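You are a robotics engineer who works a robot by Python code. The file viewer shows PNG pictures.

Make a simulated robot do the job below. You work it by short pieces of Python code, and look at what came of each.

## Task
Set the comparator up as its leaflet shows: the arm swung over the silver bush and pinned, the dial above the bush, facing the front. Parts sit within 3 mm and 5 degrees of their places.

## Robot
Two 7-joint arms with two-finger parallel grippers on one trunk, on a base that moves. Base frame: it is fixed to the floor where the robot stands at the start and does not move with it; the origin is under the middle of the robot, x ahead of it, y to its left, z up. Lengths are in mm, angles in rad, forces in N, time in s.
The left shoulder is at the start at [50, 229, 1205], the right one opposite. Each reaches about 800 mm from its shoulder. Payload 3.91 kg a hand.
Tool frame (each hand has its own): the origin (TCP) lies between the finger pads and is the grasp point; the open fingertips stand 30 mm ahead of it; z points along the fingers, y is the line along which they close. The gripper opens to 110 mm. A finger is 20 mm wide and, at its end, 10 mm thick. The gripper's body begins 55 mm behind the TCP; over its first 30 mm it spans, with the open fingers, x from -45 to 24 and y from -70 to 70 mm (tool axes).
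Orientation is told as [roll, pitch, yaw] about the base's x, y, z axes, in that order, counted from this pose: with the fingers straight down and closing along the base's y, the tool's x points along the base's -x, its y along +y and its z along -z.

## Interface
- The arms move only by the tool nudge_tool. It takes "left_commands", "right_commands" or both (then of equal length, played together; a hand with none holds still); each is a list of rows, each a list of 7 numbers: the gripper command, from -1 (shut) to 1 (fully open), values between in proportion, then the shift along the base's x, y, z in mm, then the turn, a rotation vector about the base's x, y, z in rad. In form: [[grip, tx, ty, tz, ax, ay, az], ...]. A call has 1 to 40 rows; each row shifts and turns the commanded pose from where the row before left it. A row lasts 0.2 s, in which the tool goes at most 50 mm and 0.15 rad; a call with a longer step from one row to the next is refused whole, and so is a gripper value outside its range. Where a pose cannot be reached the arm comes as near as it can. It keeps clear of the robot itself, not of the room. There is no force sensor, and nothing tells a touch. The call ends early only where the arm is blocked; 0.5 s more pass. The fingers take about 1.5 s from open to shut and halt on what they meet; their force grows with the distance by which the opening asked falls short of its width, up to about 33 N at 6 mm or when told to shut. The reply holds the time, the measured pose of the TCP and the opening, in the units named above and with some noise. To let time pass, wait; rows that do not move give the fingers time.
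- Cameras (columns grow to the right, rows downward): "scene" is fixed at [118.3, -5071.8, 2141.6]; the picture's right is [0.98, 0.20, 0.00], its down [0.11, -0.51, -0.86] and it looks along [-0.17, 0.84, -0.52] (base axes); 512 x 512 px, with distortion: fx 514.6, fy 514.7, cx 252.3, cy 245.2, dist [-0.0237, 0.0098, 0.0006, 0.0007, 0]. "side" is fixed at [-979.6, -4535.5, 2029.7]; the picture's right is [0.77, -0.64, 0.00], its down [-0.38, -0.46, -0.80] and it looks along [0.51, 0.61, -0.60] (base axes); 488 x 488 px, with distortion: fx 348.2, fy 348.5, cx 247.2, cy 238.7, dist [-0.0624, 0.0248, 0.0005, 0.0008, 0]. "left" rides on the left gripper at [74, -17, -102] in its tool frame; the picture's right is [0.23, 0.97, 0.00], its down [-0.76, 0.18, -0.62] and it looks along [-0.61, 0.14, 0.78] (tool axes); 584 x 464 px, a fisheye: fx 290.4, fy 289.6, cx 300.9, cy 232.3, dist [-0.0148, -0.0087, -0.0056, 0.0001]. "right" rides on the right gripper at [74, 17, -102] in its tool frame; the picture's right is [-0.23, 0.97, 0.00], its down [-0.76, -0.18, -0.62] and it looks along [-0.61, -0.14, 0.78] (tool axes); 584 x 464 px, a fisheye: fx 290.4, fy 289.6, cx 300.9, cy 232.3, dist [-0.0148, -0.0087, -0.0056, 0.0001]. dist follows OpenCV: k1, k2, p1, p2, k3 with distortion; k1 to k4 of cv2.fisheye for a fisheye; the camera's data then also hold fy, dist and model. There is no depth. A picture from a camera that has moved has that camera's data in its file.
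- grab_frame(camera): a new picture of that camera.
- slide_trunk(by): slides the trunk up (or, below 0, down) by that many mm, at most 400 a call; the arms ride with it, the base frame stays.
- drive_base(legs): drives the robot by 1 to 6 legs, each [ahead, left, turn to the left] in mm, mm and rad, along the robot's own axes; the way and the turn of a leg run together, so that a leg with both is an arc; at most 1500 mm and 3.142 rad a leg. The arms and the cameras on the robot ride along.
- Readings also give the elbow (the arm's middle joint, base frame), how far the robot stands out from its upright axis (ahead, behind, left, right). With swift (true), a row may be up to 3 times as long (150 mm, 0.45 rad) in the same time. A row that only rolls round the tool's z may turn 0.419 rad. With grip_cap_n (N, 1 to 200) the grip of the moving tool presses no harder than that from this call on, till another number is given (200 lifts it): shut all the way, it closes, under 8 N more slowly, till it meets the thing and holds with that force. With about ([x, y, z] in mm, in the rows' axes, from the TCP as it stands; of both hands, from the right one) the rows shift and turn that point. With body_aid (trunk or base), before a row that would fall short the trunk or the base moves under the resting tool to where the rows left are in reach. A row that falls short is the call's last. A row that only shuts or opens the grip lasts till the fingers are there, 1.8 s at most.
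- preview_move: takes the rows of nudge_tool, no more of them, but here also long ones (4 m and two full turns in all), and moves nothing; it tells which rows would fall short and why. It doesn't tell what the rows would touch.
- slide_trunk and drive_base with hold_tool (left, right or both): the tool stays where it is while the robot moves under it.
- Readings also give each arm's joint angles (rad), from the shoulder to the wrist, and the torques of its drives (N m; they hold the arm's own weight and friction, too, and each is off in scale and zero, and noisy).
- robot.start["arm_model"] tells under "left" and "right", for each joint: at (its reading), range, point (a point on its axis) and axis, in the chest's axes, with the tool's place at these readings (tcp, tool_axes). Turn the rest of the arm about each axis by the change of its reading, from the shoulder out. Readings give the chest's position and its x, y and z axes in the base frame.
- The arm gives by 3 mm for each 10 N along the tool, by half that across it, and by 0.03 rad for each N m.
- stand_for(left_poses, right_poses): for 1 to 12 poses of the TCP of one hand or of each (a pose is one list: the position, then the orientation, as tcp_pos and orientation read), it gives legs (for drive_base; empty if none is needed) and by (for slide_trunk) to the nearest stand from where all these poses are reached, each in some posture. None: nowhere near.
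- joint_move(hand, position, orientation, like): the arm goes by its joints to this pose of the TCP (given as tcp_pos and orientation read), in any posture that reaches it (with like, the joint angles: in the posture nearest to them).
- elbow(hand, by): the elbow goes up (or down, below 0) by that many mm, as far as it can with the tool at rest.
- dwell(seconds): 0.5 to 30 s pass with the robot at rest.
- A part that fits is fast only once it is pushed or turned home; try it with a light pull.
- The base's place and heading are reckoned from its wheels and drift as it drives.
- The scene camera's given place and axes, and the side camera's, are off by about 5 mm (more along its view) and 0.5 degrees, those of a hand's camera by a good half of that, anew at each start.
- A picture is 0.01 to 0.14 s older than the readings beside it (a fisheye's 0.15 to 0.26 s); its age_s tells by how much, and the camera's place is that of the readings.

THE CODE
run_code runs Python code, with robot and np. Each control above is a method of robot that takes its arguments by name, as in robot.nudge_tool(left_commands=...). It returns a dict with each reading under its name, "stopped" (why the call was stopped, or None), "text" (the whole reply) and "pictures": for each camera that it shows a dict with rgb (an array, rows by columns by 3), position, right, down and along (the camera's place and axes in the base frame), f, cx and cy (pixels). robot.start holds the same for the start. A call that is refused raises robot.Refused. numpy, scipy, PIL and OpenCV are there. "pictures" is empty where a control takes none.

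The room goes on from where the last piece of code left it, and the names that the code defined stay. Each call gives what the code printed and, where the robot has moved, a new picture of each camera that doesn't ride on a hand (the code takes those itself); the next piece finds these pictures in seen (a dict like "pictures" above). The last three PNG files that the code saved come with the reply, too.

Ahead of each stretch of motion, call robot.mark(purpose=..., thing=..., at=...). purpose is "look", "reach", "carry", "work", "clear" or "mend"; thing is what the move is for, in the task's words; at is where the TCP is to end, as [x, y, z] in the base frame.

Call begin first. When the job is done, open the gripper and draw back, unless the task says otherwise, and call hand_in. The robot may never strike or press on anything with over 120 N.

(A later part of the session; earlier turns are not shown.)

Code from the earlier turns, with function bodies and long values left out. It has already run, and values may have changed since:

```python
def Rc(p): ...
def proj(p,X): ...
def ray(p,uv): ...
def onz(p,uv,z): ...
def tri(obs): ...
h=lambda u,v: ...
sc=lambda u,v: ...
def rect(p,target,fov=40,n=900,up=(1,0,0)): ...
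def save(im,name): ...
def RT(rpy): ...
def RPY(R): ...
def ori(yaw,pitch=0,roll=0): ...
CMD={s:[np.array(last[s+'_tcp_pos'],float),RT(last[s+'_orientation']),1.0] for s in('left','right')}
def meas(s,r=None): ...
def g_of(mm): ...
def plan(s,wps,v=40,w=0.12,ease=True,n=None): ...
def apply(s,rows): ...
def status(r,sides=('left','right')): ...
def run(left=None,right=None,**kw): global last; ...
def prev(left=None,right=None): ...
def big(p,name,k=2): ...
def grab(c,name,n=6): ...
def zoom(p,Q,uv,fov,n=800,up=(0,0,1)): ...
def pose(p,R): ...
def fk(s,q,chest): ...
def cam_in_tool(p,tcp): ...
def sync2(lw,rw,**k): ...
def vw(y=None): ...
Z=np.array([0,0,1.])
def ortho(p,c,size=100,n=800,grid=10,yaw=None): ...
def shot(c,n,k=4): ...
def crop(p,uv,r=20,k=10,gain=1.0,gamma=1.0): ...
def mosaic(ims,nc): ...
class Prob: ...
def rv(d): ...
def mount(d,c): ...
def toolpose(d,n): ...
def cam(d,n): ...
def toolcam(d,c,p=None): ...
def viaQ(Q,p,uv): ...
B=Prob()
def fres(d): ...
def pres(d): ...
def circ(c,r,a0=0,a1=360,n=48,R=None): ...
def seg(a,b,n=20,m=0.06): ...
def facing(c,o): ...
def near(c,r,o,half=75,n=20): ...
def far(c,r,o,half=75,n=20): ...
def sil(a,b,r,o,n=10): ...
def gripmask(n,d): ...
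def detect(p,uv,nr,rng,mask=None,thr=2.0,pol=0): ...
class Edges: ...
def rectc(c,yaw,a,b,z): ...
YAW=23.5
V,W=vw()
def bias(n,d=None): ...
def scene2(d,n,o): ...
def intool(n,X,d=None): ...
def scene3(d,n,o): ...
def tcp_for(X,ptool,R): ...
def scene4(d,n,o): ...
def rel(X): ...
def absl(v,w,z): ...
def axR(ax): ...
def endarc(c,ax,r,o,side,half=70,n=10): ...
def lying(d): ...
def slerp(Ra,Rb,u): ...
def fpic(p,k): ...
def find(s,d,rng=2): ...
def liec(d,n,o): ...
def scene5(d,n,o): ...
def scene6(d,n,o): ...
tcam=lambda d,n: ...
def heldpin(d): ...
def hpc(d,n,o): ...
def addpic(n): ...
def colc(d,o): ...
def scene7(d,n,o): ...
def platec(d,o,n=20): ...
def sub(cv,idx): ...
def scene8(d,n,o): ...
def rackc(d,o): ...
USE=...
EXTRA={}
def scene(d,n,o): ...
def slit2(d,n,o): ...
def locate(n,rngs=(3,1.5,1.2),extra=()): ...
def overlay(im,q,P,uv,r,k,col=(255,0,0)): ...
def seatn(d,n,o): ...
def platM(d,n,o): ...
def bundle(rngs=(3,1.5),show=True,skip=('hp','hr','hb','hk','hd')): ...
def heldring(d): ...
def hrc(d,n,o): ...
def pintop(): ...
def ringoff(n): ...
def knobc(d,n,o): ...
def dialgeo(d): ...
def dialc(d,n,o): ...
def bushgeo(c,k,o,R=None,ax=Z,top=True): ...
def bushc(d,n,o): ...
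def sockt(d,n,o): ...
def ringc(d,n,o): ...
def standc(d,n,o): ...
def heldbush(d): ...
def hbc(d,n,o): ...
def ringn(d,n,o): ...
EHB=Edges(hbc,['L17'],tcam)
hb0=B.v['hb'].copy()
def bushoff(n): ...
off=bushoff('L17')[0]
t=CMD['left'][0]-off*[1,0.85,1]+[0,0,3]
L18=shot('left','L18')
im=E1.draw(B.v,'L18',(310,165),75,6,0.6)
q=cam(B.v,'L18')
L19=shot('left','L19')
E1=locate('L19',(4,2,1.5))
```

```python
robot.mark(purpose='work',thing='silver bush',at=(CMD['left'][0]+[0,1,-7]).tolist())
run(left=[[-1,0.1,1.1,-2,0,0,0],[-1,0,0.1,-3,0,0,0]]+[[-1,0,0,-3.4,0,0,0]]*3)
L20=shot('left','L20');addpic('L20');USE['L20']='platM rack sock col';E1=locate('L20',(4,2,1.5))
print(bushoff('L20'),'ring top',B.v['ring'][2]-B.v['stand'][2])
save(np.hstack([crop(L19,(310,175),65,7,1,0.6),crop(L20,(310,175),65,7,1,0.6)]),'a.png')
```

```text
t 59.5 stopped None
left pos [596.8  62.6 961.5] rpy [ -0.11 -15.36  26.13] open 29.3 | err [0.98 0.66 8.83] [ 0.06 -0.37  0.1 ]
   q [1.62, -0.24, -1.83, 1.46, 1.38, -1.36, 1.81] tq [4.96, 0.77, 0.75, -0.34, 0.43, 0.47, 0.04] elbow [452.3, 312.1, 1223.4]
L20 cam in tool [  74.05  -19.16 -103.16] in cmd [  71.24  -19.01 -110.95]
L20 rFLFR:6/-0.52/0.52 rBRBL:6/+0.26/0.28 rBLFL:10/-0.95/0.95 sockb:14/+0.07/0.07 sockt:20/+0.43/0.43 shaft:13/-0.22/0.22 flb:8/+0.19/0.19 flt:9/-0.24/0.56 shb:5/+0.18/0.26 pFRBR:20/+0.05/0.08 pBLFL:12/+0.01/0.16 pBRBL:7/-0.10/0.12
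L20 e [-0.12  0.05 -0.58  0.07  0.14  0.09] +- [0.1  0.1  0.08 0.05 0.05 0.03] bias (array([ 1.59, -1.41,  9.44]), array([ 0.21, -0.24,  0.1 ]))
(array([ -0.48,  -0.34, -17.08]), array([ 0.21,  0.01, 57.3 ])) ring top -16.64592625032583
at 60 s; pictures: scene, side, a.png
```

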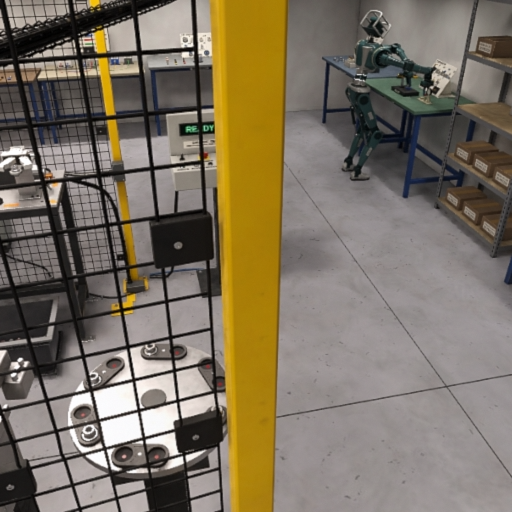

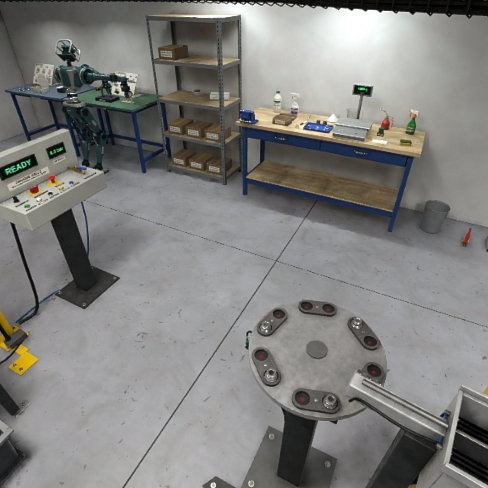

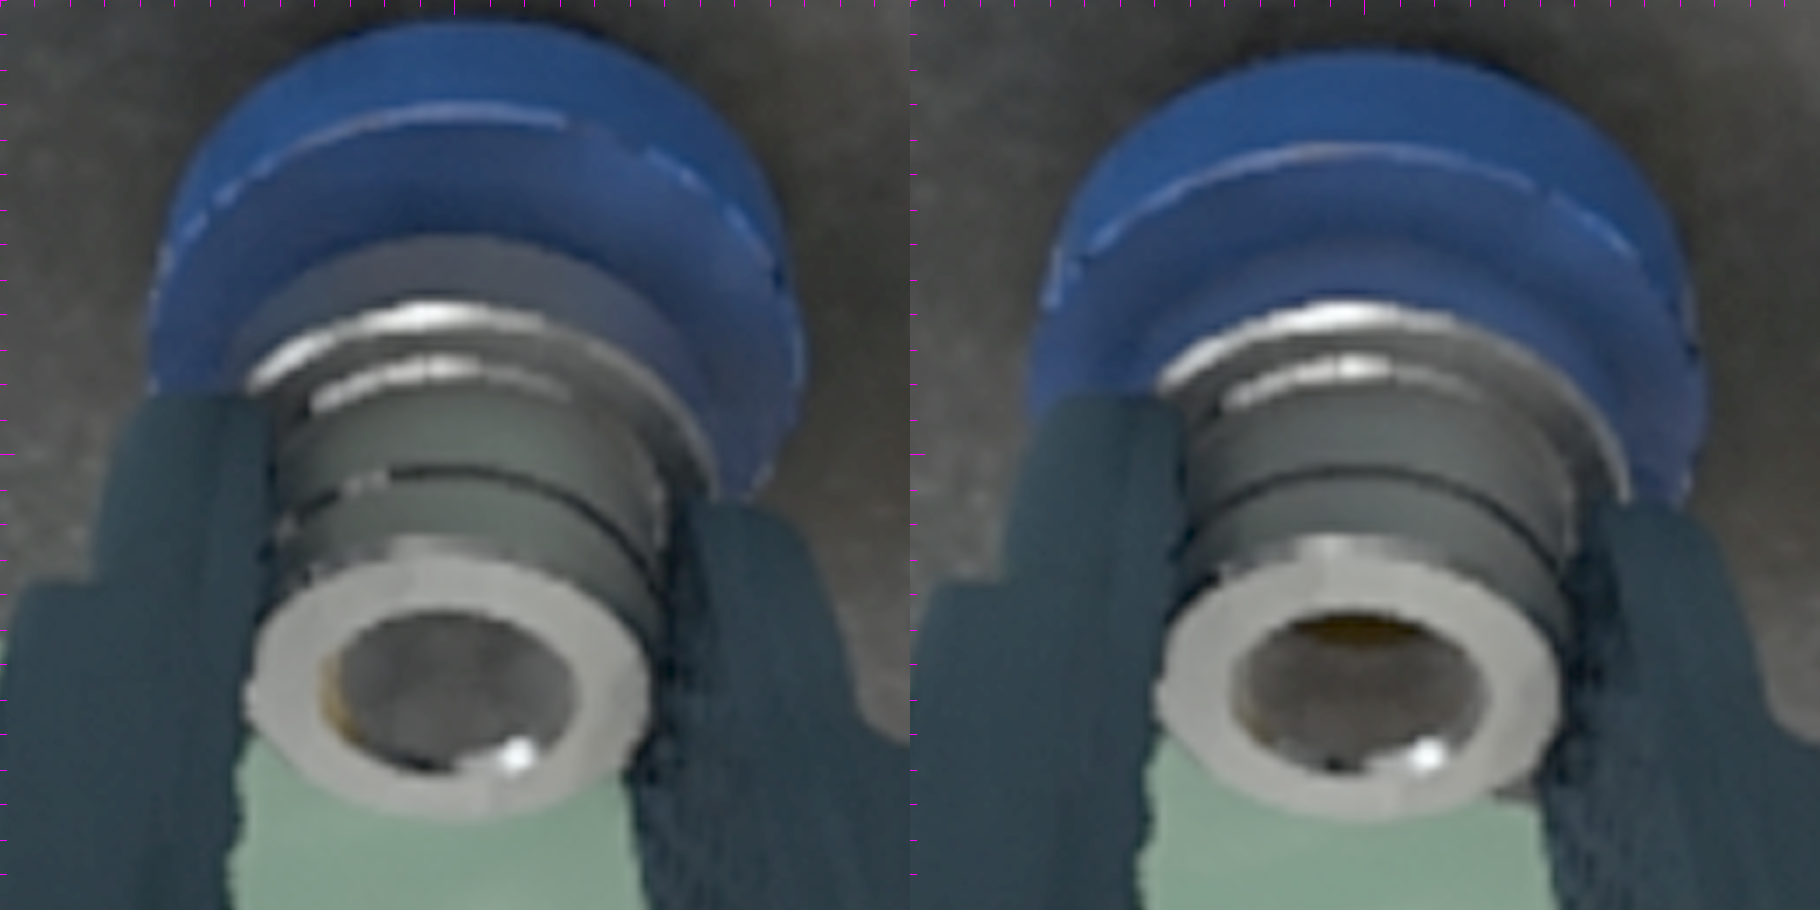

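```python
robot.mark(purpose='work',thing='silver bush',at=(CMD['left'][0]+[0,0,13]).tolist())
run(left=[[-1,0,0,13.2/3,0,0,0]]*3)
L21=shot('left','L21');addpic('L21');USE['L21']='platM rack sock col';E1=locate('L21',(4,2,1.5))
print(bushoff('L21'))
save(np.hstack([crop(L20,(310,175),65,7,1,0.6),crop(L21,(310,175),65,7,1,0.6)]),'a.png')
```

```text
t 60.6 stopped None
left pos [597.2  62.5 965.5] rpy [  0.06 -14.9   26.01] open 29.3 | err [ 1.38  0.56 -0.37] [0.   0.12 0.03]
   q [1.63, -0.23, -1.82, 1.47, 1.39, -1.37, 1.8] tq [12.35, 0.25, 7.14, -1.37, -0.2, -0.08, -0.03] elbow [454.1, 315.9, 1221.7]
L21 cam in tool [  74.2   -17.08 -102.12] in cmd [  72.68  -17.3  -101.5 ]
L21 rFLFR:6/-0.53/0.53 rBRBL:7/+0.24/0.24 rBLFL:10/-0.85/0.85 sockb:14/+0.06/0.06 sockt:20/+0.46/0.46 shaft:13/-0.18/0.20 flb:9/+0.31/0.31 flt:12/-0.20/0.21 shb:6/+0.44/0.44 pFRBR:20/+0.06/0.12 pBLFL:12/-0.01/0.17 pBRBL:6/-0.12/0.16
L21 e [-0.47 -1.23 -1.38  0.02  0.01 -0.05] +- [0.1  0.1  0.08 0.05 0.05 0.03] bias (array([ 0.61, -0.63, -1.65]), array([0.09, 0.15, 0.07]))
(array([ -1.73,   0.35, -15.01]), array([ 0.6 ,  0.13, 57.3 ]))
at 61 s; pictures: scene, side, a.png
```

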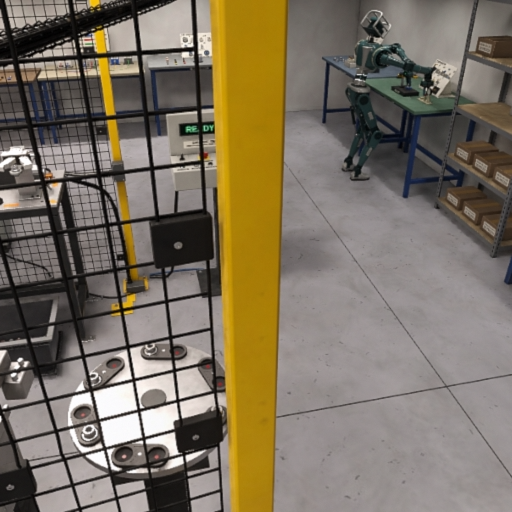

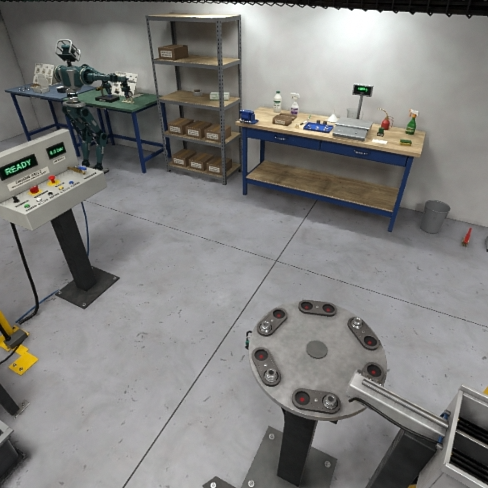

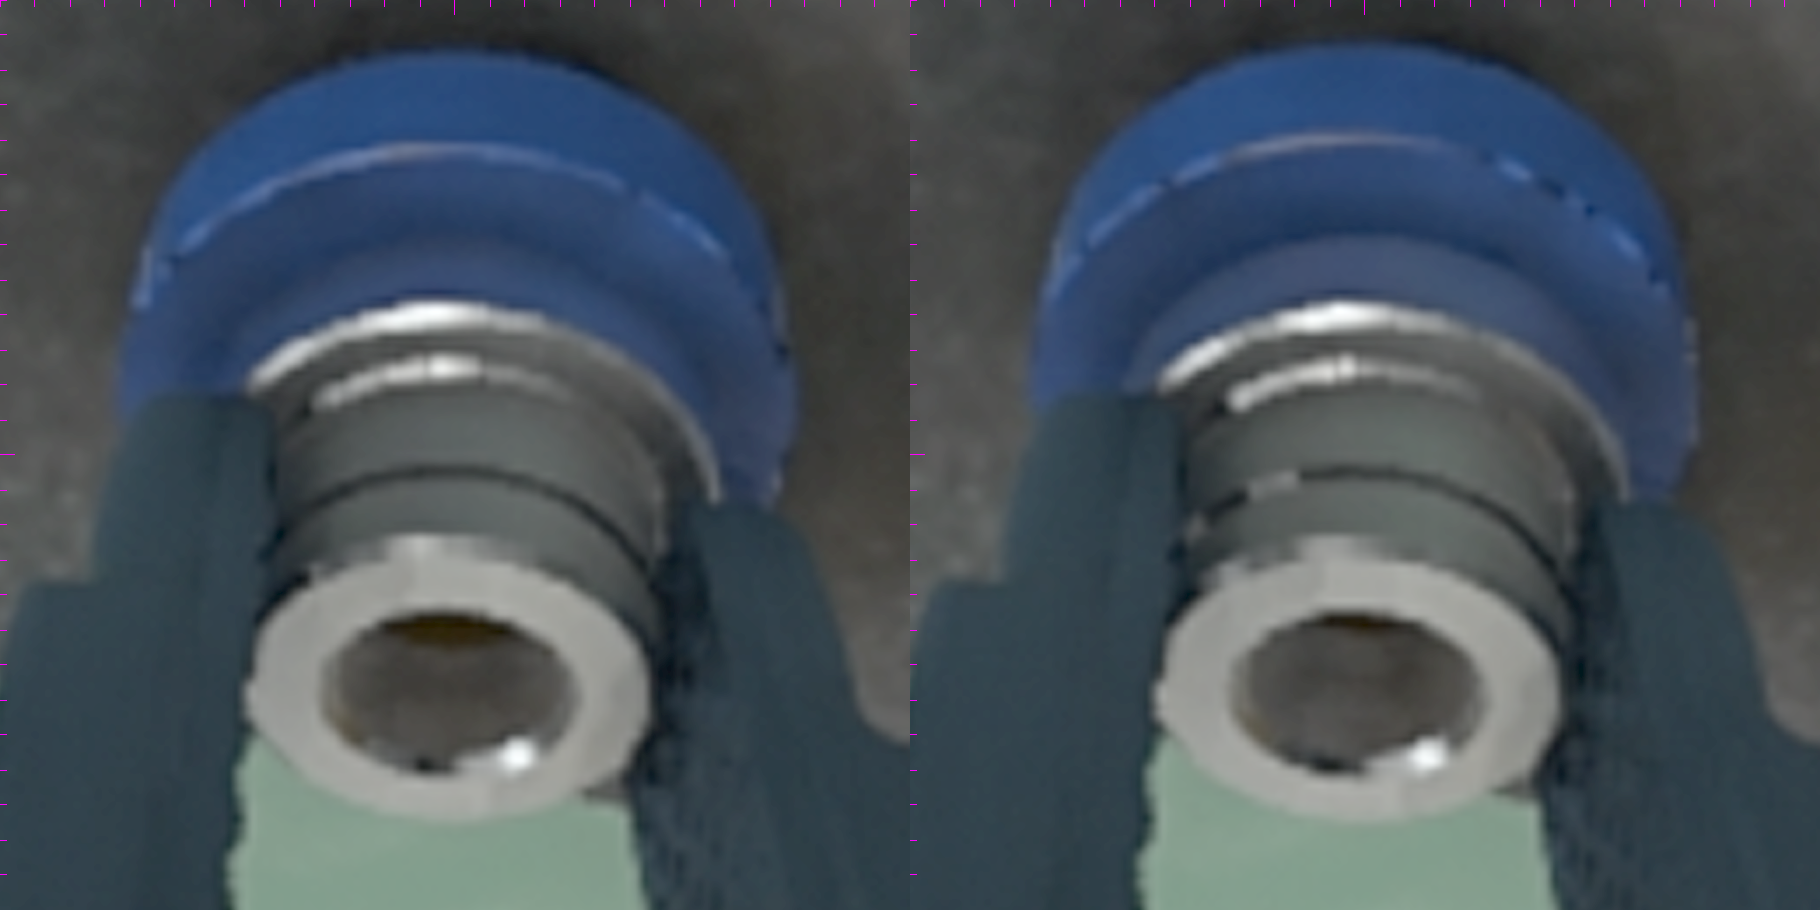

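```python
robot.mark(purpose='work',thing='silver bush',at=(CMD['left'][0]+[0.9,0.2,-3]).tolist())
run(left=[[-1,0.9,0.2,-3,0,0,0]]+[[-1,0,0,-4.3,0,0,0]]*3+[[-1,0,0,0,0,0,0]]+[[-1,0,0,5.5,0,0,0]]*2)
L22=shot('left','L22');addpic('L22');USE['L22']='platM rack sock col';E1=locate('L22',(4,2,1.5))
print(bushoff('L22'))
save(np.hstack([crop(L20,(310,175),65,7,1,0.6),crop(L22,(310,175),65,7,1,0.6)]),'a.png')
# the swing arm and its index plate, from the pictures at hand
def rview(n,X,fov,nn=600,gamma=0.6):
    im=rect(cam(B.v,n),X,fov,nn,up=(0,0,1))['rgb'];return (255*(im/255.)**gamma).astype(np.uint8)
X=absl(-15,160,985)
save(mosaic([rview('L0',X,20),rview('R0',X,16),rview('R11',X,28),rview('L6',X,34),rview('L17',X,34),rview('R6',X,34)],3),'b.png')
```

```text
t 62.3 stopped None
left pos [597.5  62.5 962.1] rpy [  0.17 -15.07  26.13] open 29.3 | err [0.78 0.36 1.13] [0.18 0.01 0.17]
   q [1.62, -0.24, -1.83, 1.46, 1.39, -1.36, 1.8] tq [10.43, -0.23, 6.71, -1.69, -0.33, 0.29, -0.06] elbow [454.2, 314.3, 1220.0]
L22 cam in tool [  73.52  -19.49 -102.81] in cmd [  72.48  -20.04 -103.51]
L22 rFLFR:6/-0.51/0.51 rBRBL:7/+0.30/0.30 rBLFL:10/-0.91/0.91 sockb:14/+0.08/0.08 sockt:20/+0.43/0.43 shaft:13/-0.15/0.18 flb:8/+0.26/0.26 flt:10/-0.33/0.37 shb:5/+0.39/0.39 pFRBR:19/+0.01/0.07 pBLFL:12/+0.03/0.15 pBRBL:7/-0.05/0.10
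L22 e [-0.95  0.02 -1.08  0.11  0.03 -0.06] +- [0.1  0.1  0.08 0.05 0.05 0.03] bias (array([ 1.21, -1.65,  1.07]), array([ 0.31, -0.04,  0.17]))
(array([ -0.11,  -0.3 , -17.15]), array([ 0.41, -0.09, 57.3 ]))
at 62 s; pictures: scene, side, a.png, b.png
```

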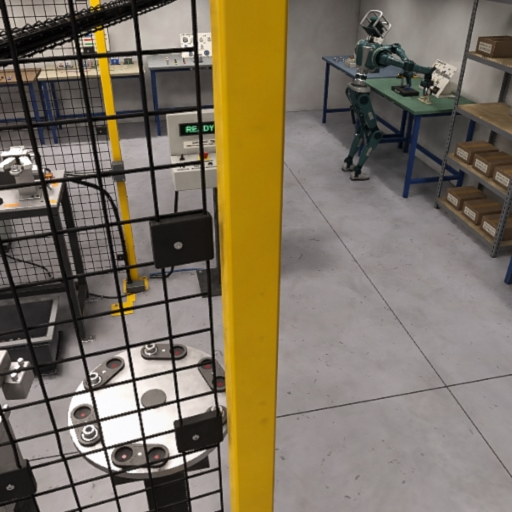

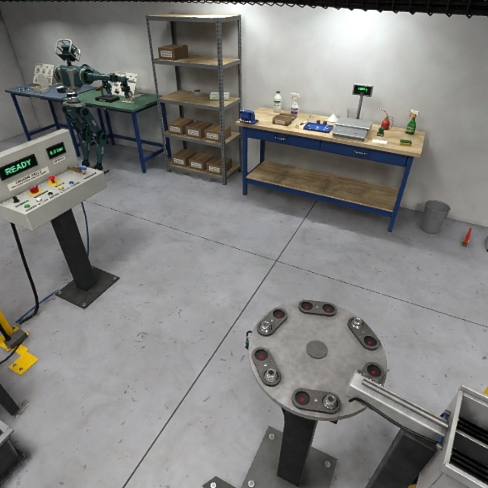

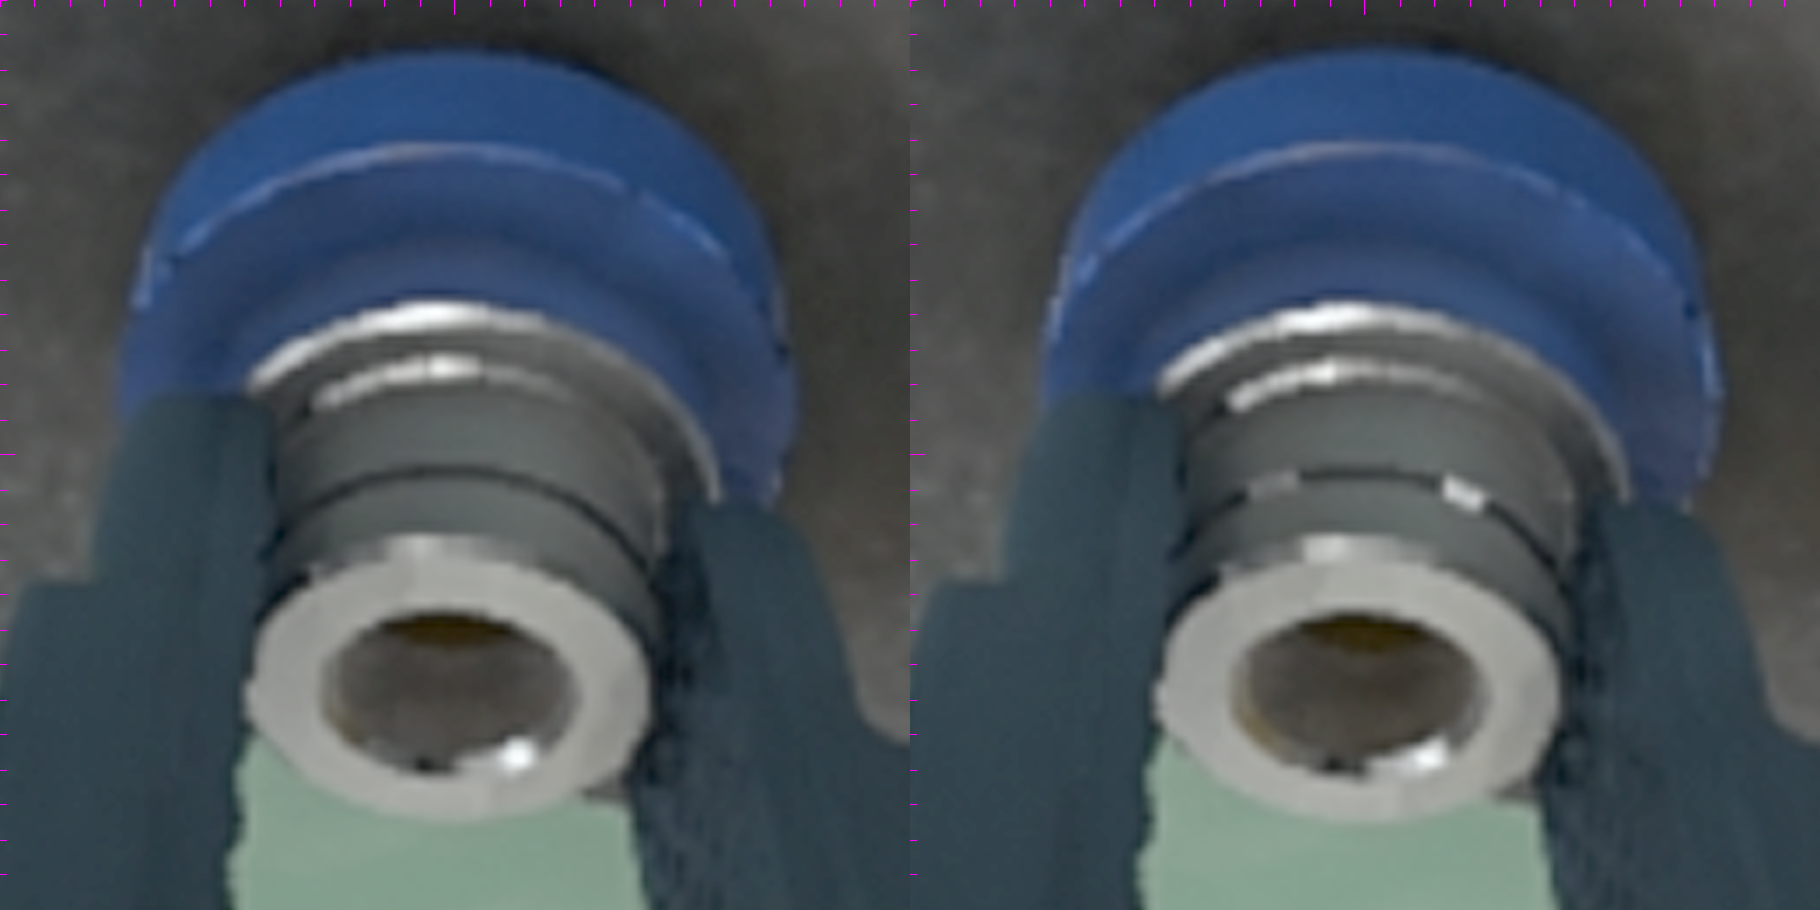

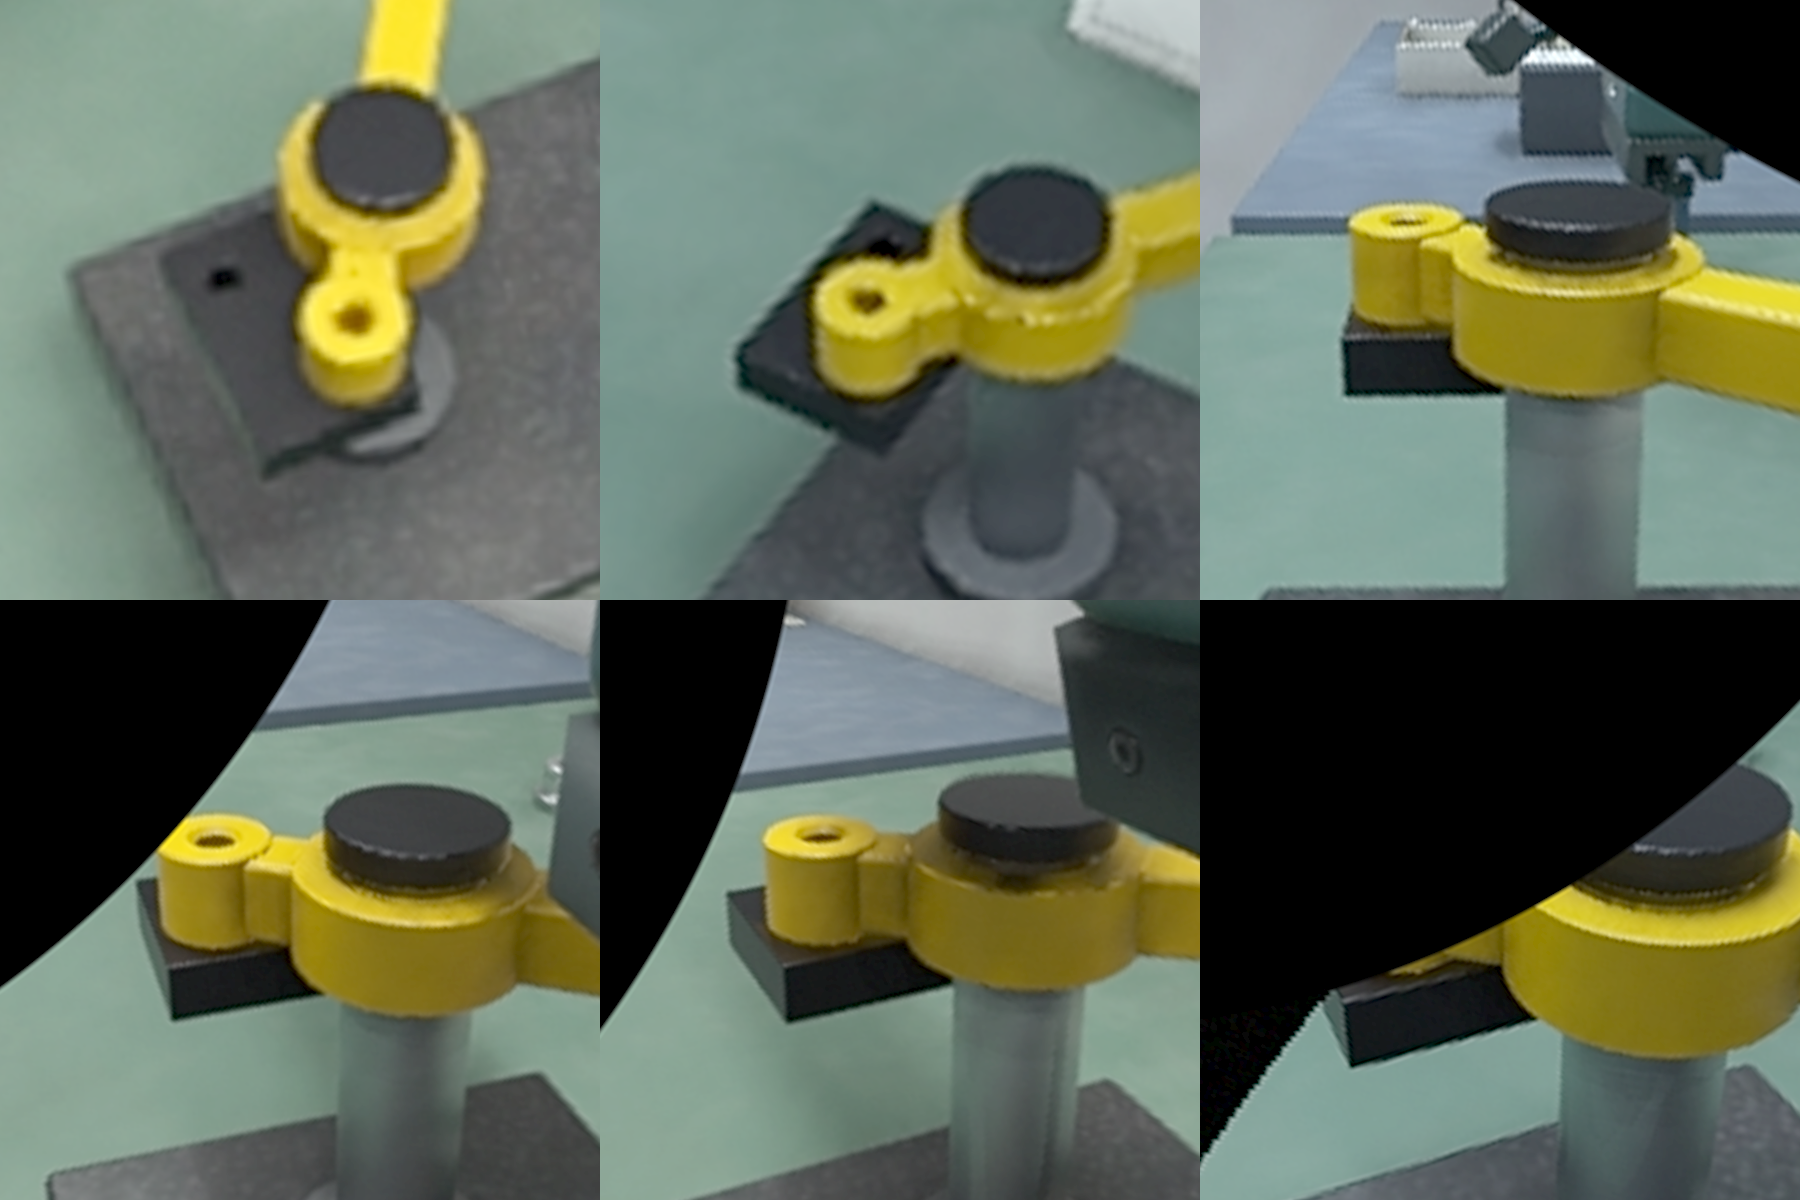

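```python
S0=np.r_[B.v['seat2'][:2],0]
# arm: tail radius, tip radius, tail top z, tip top z, boss r, hub r, hub top z, tail hole r, tip hole r, tip boss r, cap r, cap z, bottom z
B.add('arm',[39,119.5,999,1004,11,26,1003,4.3,5,11,19,1012.5,979,984],[3,3,3,3,2,2,3,2,2,2,2,3,3,3]);B.add('th0',[55],[3])
def adir(th):t=np.radians(th);return V*np.sin(t)-W*np.cos(t)
TH={}
def armpts(d,th):
    a=d['arm'];c=np.r_[d['col'][:2],0];u=adir(th)
    return c-u*a[0]+Z*a[2],c+u*a[1]+Z*a[3],c,u
def armc(d,n,o,parts=None):
    a=d['arm'];th=d[TH.get(n,'th0')][0];ta,ti,c,u=armpts(d,th);C={};parts=parts or AP[n];ua=np.degrees(np.arctan2(u[1],u[0]));y=({'f':'yel','thr':8},)
    if 'tail' in parts:
        C['tao']=circ(ta,a[4],ua+60,ua+300,24);C['tai']=circ(ta,a[7],n=14)
    if 'tailb' in parts:C['tab']=near(ta+Z*(a[12]-a[2]),a[4],o,35,8)+y
    if 'tip' in parts:
        C['tio']=circ(ti,a[9],ua-120,ua+120,24);C['tii']=circ(ti,a[8],n=14)
    if 'tipb' in parts:C['tib']=near(ti+Z*(a[13]-a[3]),a[9],o,35,8)+y
    if 'cap' in parts:C['cap']=far(c+Z*a[11],a[10],o,80,16)
    if 'hub' in parts:C['hubb']=near(c+Z*a[12],a[5],o,40,12)+y
    return C
AP={'L0':'tail tip cap','R0':'tail cap hub tailb','R2':'tip','R11':'tail tailb tip tipb cap hub','R14':'tail tailb cap hub','L6':'tail cap hub','L17':'tail tailb cap hub','L18':'tail tailb cap hub','R6':'hub'}
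EA=Edges(armc,list(AP))
for rng in(5,3,2,1.5):EA.find(B.v,rng);B.solve(EA.res,['arm','th0'])
B.show();EA.report(B.v)
ta,ti,c,u=armpts(B.v,B.v['th0'][0]);print(rel(ta),rel(ti),rel(c))
ims=[EA.draw(B.v,n,tuple(proj(cam(B.v,n),X)[0]),r,k,0.7) for n,X,r,k in(('R11',ta-[0,0,8]+15*u,40,7),('R11',ti-[0,0,12],40,7),('R2',ti-[0,0,8],20,14),('L17',ta-[0,0,8]+15*u,40,7),('L0',ta+10*u,35,8),('L0',ti,20,14))]
save(mosaic(ims,3),'a.png')
Ql=rect(cam(B.v,'L0'),absl(-15,160,985),20,600,up=(0,0,1));Qr=rect(cam(B.v,'R0'),absl(-15,160,985),16,600,up=(0,0,1))
Xh,e=tri([(Ql,(222,277)),(Qr,(283,246))]);print('index hole',rel(Xh),e)
```

```text
arm [  39.24  120.23 1000.59 1004.14   12.58   22.22 1003.      1.52    3.83   12.01   17.22 1015.08  983.73  985.41] +- [0.1  0.1  0.05 0.08 0.1  0.11 3.   0.1  0.1  0.1  0.12 0.08 0.07 0.14]
th0 [54.74] +- [0.07]
L0 tao:24/+0.18/0.21 tai:6/-0.84/0.84 tio:12/+0.06/0.17 tii:14/-0.09/0.23 cap:16/+0.06/0.13
R0 tao:18/-1.07/1.22 tai:13/+0.26/0.65 tab:6/-0.82/0.82 cap:16/+0.04/0.08 hubb:11/-0.99/0.99
R2 tio:24/-0.06/0.47 tii:14/+0.07/0.14
R11 tao:10/+0.49/0.57 tai:11/-0.19/0.72 tab:7/-0.00/0.18 tio:14/+0.01/0.07 tii:14/+0.14/0.55 tib:8/+0.00/0.24 cap:16/+0.36/0.38 hubb:12/-0.37/0.45
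R14 tao:10/-0.30/0.50 tai:4/+0.08/0.52 tab:3/-0.17/0.17 cap:4/+0.11/0.11 hubb:12/+0.04/0.16
L6 tao:6/+0.41/0.68 tai:5/-0.88/0.88 cap:16/+0.13/0.16 hubb:12/-0.12/0.18
L17 tao:3/+0.34/0.54 tai:13/+0.51/0.53 tab:8/+0.02/0.38 cap:9/-0.44/0.44 hubb:12/+0.56/0.62
L18 tao:8/+0.45/0.73 tai:10/+0.03/0.34 tab:8/-0.30/0.33 cap:7/-0.68/0.68 hubb:12/+0.93/0.93
R6 hubb:12/-0.28/0.28
[ -32.03  154.96 1000.59] [  98.19   62.91 1004.14] [  0.01 132.31   0.  ]
index hole [ -0.19 173.94 983.54] [array([0., 0.]), array([ 0., -0.])]
at 62 s; pictures: a.png
```

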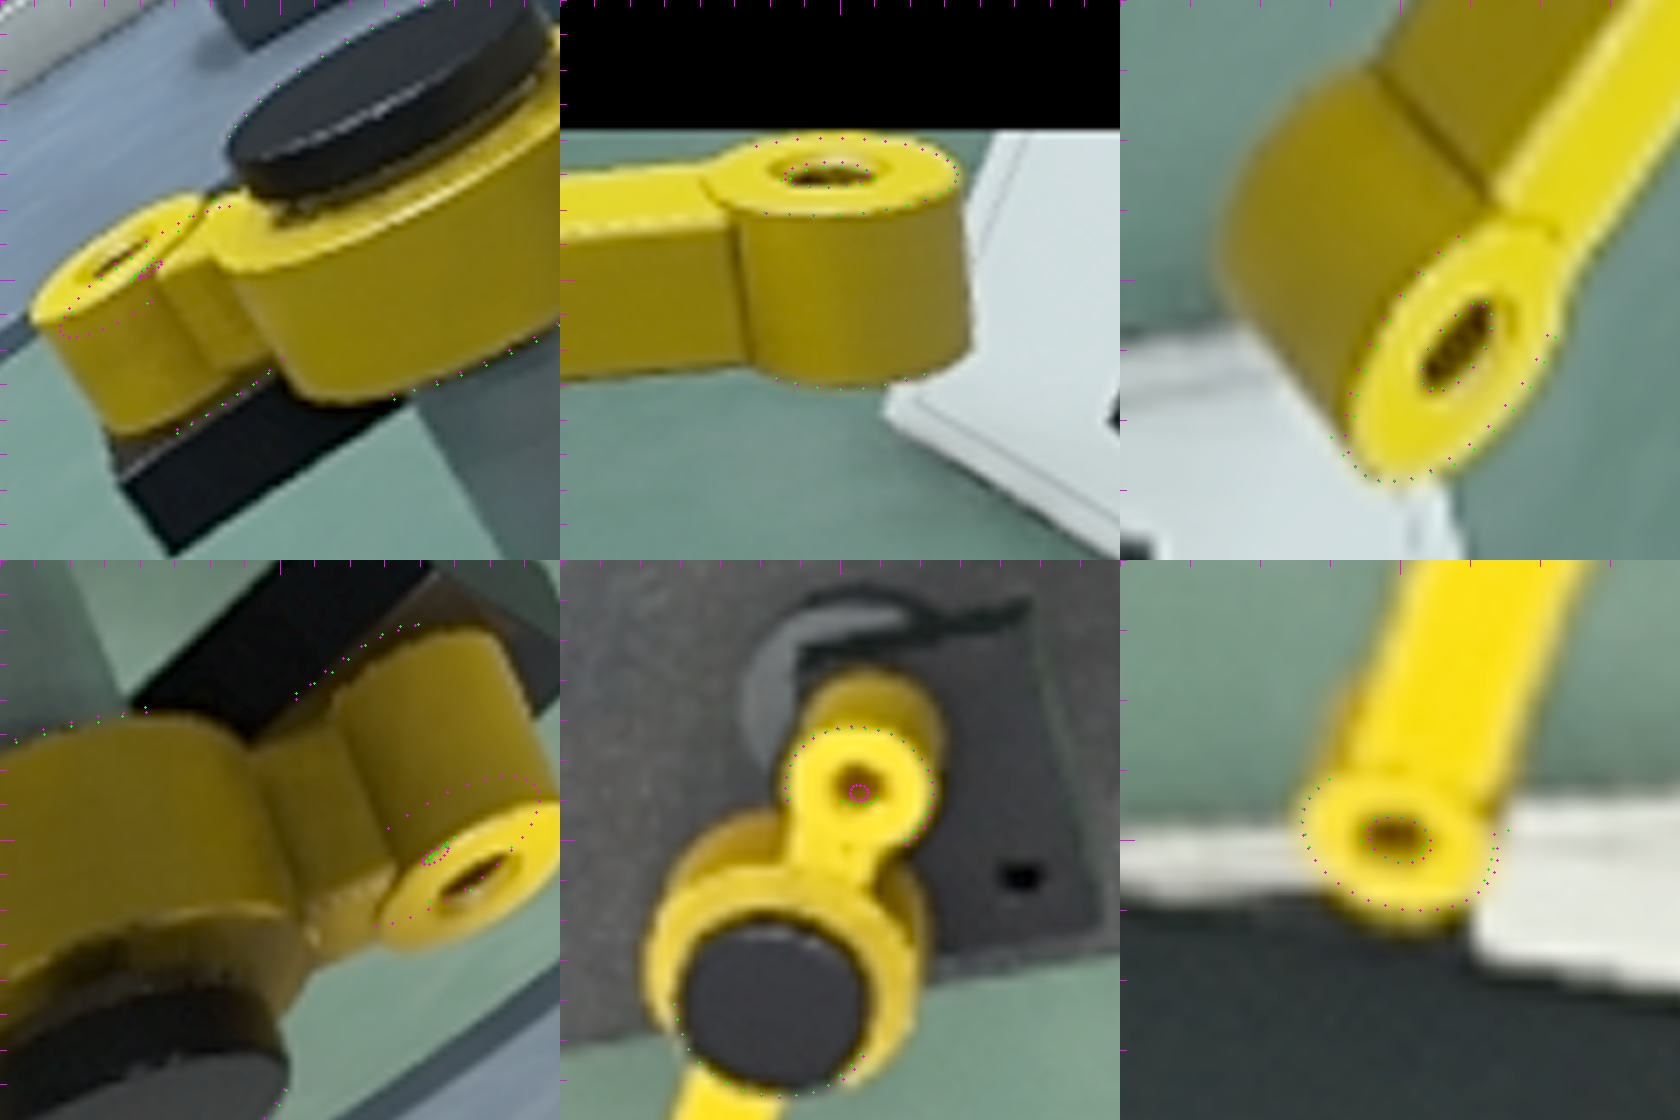

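```python
B.add('arm',[41.5,120,1005,1004.6,12,24,1003,4.0,4.0,12,17.5,1015,985,985],[3,3,3,3,1,2,3,1,1,1,2,3,3,3]);B.add('th0',[55],[3])
for rng in(3,2,1.5):EA.find(B.v,rng);B.solve(EA.res,['arm','th0'])
B.show();EA.report(B.v)
ta,ti,c,u=armpts(B.v,B.v['th0'][0]);print(rel(ta),rel(ti),rel(c))
ims=[EA.draw(B.v,n,tuple(proj(cam(B.v,n),X)[0]),r,k,0.7) for n,X,r,k in(('R11',ta-[0,0,8]+15*u,40,7),('R11',ti-[0,0,12],40,7),('R0',ta-[0,0,8]+10*u,28,10),('L17',ta-[0,0,8]+15*u,40,7),('L0',ta+10*u,35,8),('L6',ta-[0,0,8]+15*u,40,7))]
save(mosaic(ims,3),'a.png')
```

```text
arm [  41.95  120.24 1004.54 1003.97   12.33   21.82 1003.      3.94    3.81   12.07   17.21 1015.08  983.43  985.24] +- [0.06 0.1  0.03 0.08 0.06 0.11 3.   0.07 0.1  0.11 0.12 0.08 0.07 0.14]
th0 [54.94] +- [0.07]
L0 tao:24/+0.26/0.30 tai:14/-0.22/0.57 tio:12/-0.09/0.33 tii:14/-0.06/0.32 cap:16/+0.06/0.13
R0 tao:24/+0.09/0.12 tai:14/+0.03/0.36 tab:8/-0.62/0.62 cap:16/+0.03/0.08 hubb:10/-1.05/1.05
R2 tio:23/-0.04/0.41 tii:14/+0.03/0.14
R11 tao:24/-0.02/0.16 tai:12/-0.48/0.62 tab:8/-0.35/0.35 tio:14/+0.07/0.10 tii:14/+0.12/0.51 tib:8/+0.00/0.24 cap:16/+0.36/0.38 hubb:12/-0.26/0.37
R14 tao:22/-0.26/0.26 tab:5/-0.21/0.21 cap:4/+0.11/0.11 hubb:12/+0.19/0.19
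L6 tao:13/-0.15/0.16 tai:12/-0.33/0.71 cap:16/+0.13/0.16 hubb:12/-0.11/0.19
L17 tao:24/+0.04/0.24 tai:13/+0.06/0.26 tab:8/+0.00/0.13 cap:9/-0.45/0.45 hubb:12/+0.63/0.70
L18 tao:24/-0.23/0.53 tai:14/+0.26/0.30 tab:8/-0.50/0.85 cap:7/-0.68/0.68 hubb:12/+1.04/1.04
R6 hubb:12/-0.37/0.37
[ -34.33  156.41 1004.54] [  98.43   63.25 1003.97] [  0.01 132.31   0.  ]
at 62 s; pictures: a.png
```

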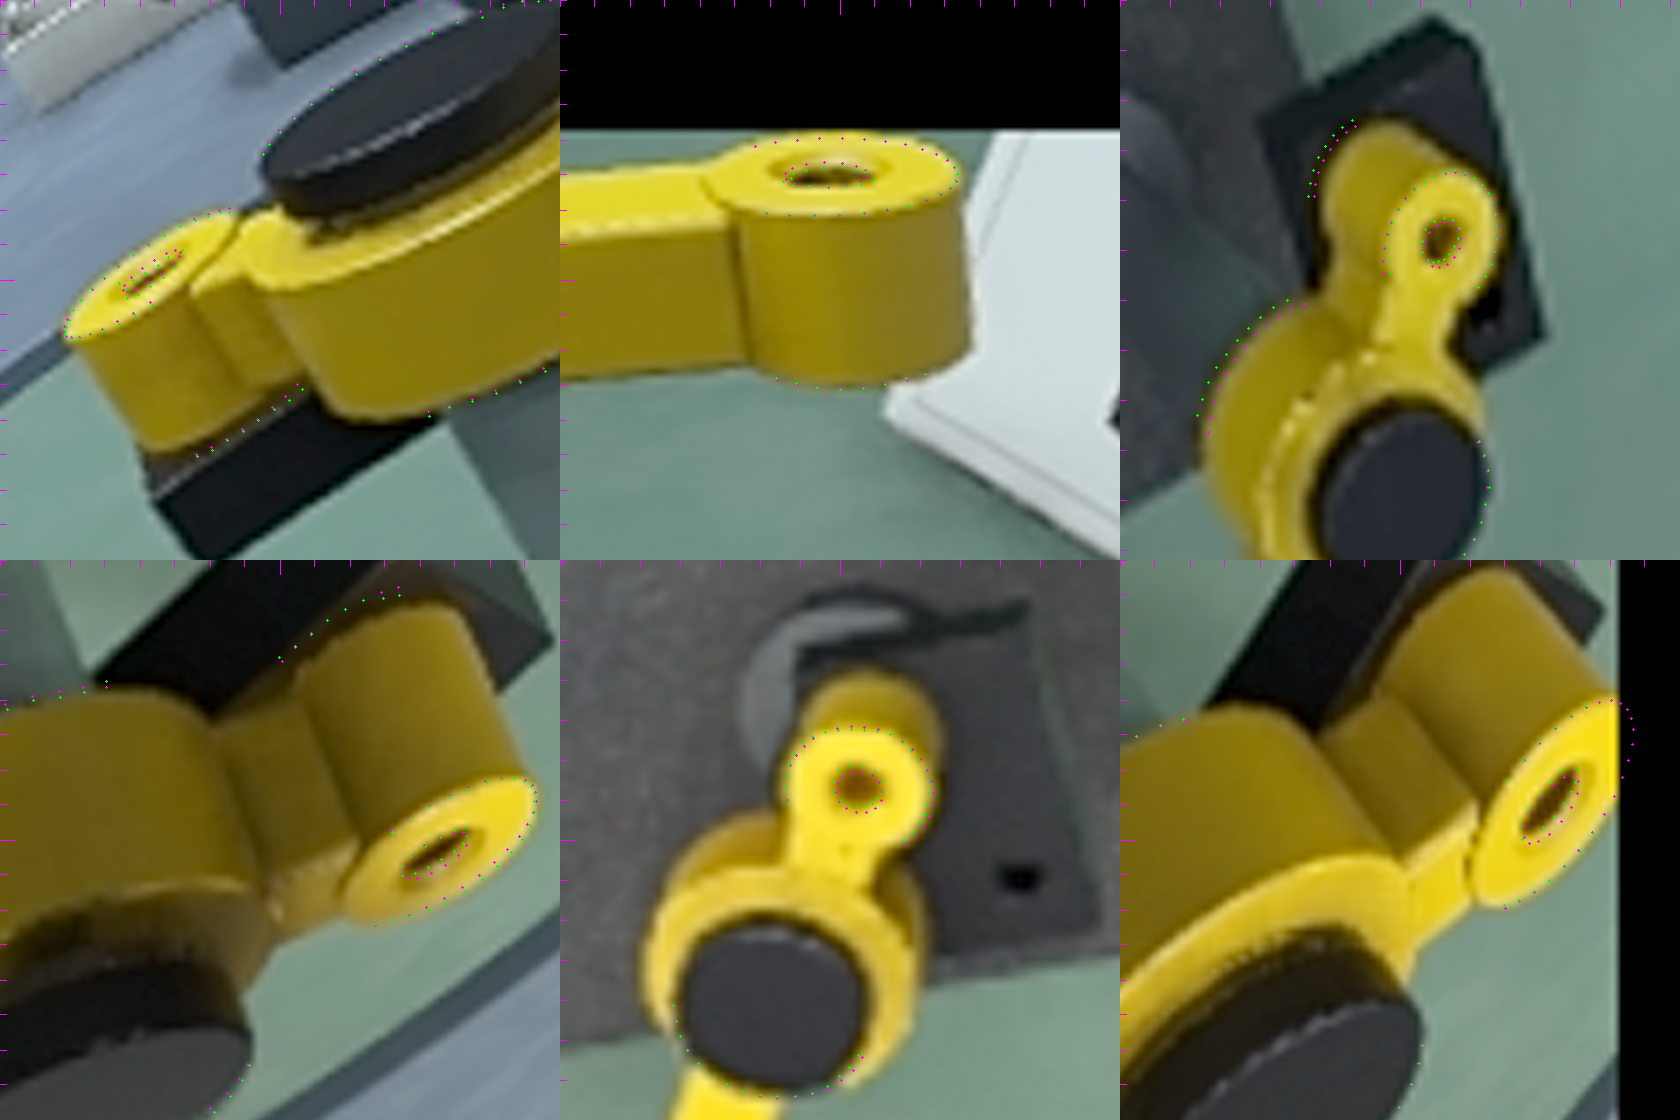

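```python
robot.mark(purpose='clear',thing='silver bush',at=CMD['left'][0].tolist())
run(left=[[g_of(48),0,0,0,0,0,0]])
L23=shot('left','L23');addpic('L23');USE['L23']='platM rack sock col'
th=B.v['th0'][0];ta,ti,c,u=armpts(B.v,th);Rg=ori(YAW-90+th);bl=np.array([1.5,-1.0,0.5])
gp=c+85*u+Z*1019-bl;l0=CMD['left'][0].copy();Ra=CMD['left'][1]
lw=[(l0+[0,0,45],None,g_of(48)),(l0+[0,0,85]+10*V+12*W,slerp(Ra,Rg,0.35),g_of(44)),(gp+[0,0,38]-10*V-12*W,slerp(Ra,Rg,0.92),g_of(40)),(gp+[0,0,22],Rg,g_of(40)),(gp,Rg,g_of(40))]
rows=plan('left',lw,v=24,w=0.12);print(len(rows))
robot.mark(purpose='reach',thing='arm',at=gp.tolist())
run(rows)
L24=shot('left','L24');addpic('L24');big(L24,'left.png');save(crop(L23,(310,175),65,7,1,0.6),'a.png')
```

```text
t 63.1 stopped None
left pos [597.9  61.3 958.9] rpy [  0.17 -15.01  26.13] open 48.4 | err [ 1.18 -0.84 -2.07] [0.15 0.06 0.17]
   q [1.62, -0.25, -1.83, 1.45, 1.39, -1.36, 1.81] tq [11.64, 0.83, 6.76, -0.46, -0.24, 0.07, 0.04] elbow [456.0, 314.2, 1219.2]
L23 cam in tool [  74.08  -18.06 -103.47] in cmd [  73.93  -19.86 -101.21]
12
t 66.0 stopped None
left pos [ 634.2  169.9 1018. ] rpy [ -0.23   0.11 -11.34] open 40.0 | err [ 1.67  1.09 -0.5 ] [-0.2   0.16  0.21]
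   q [1.63, 0.03, -1.64, 1.34, 1.65, -1.52, 0.71] tq [13.86, -0.3, 6.72, -1.07, -0.09, 0.15, 0.01] elbow [437.0, 394.6, 1225.4]
L24 cam in tool [  72.76  -19.05 -102.88] in cmd [  71.07  -17.5  -102.6 ]
at 66 s; pictures: scene, side, left.png, a.png
```

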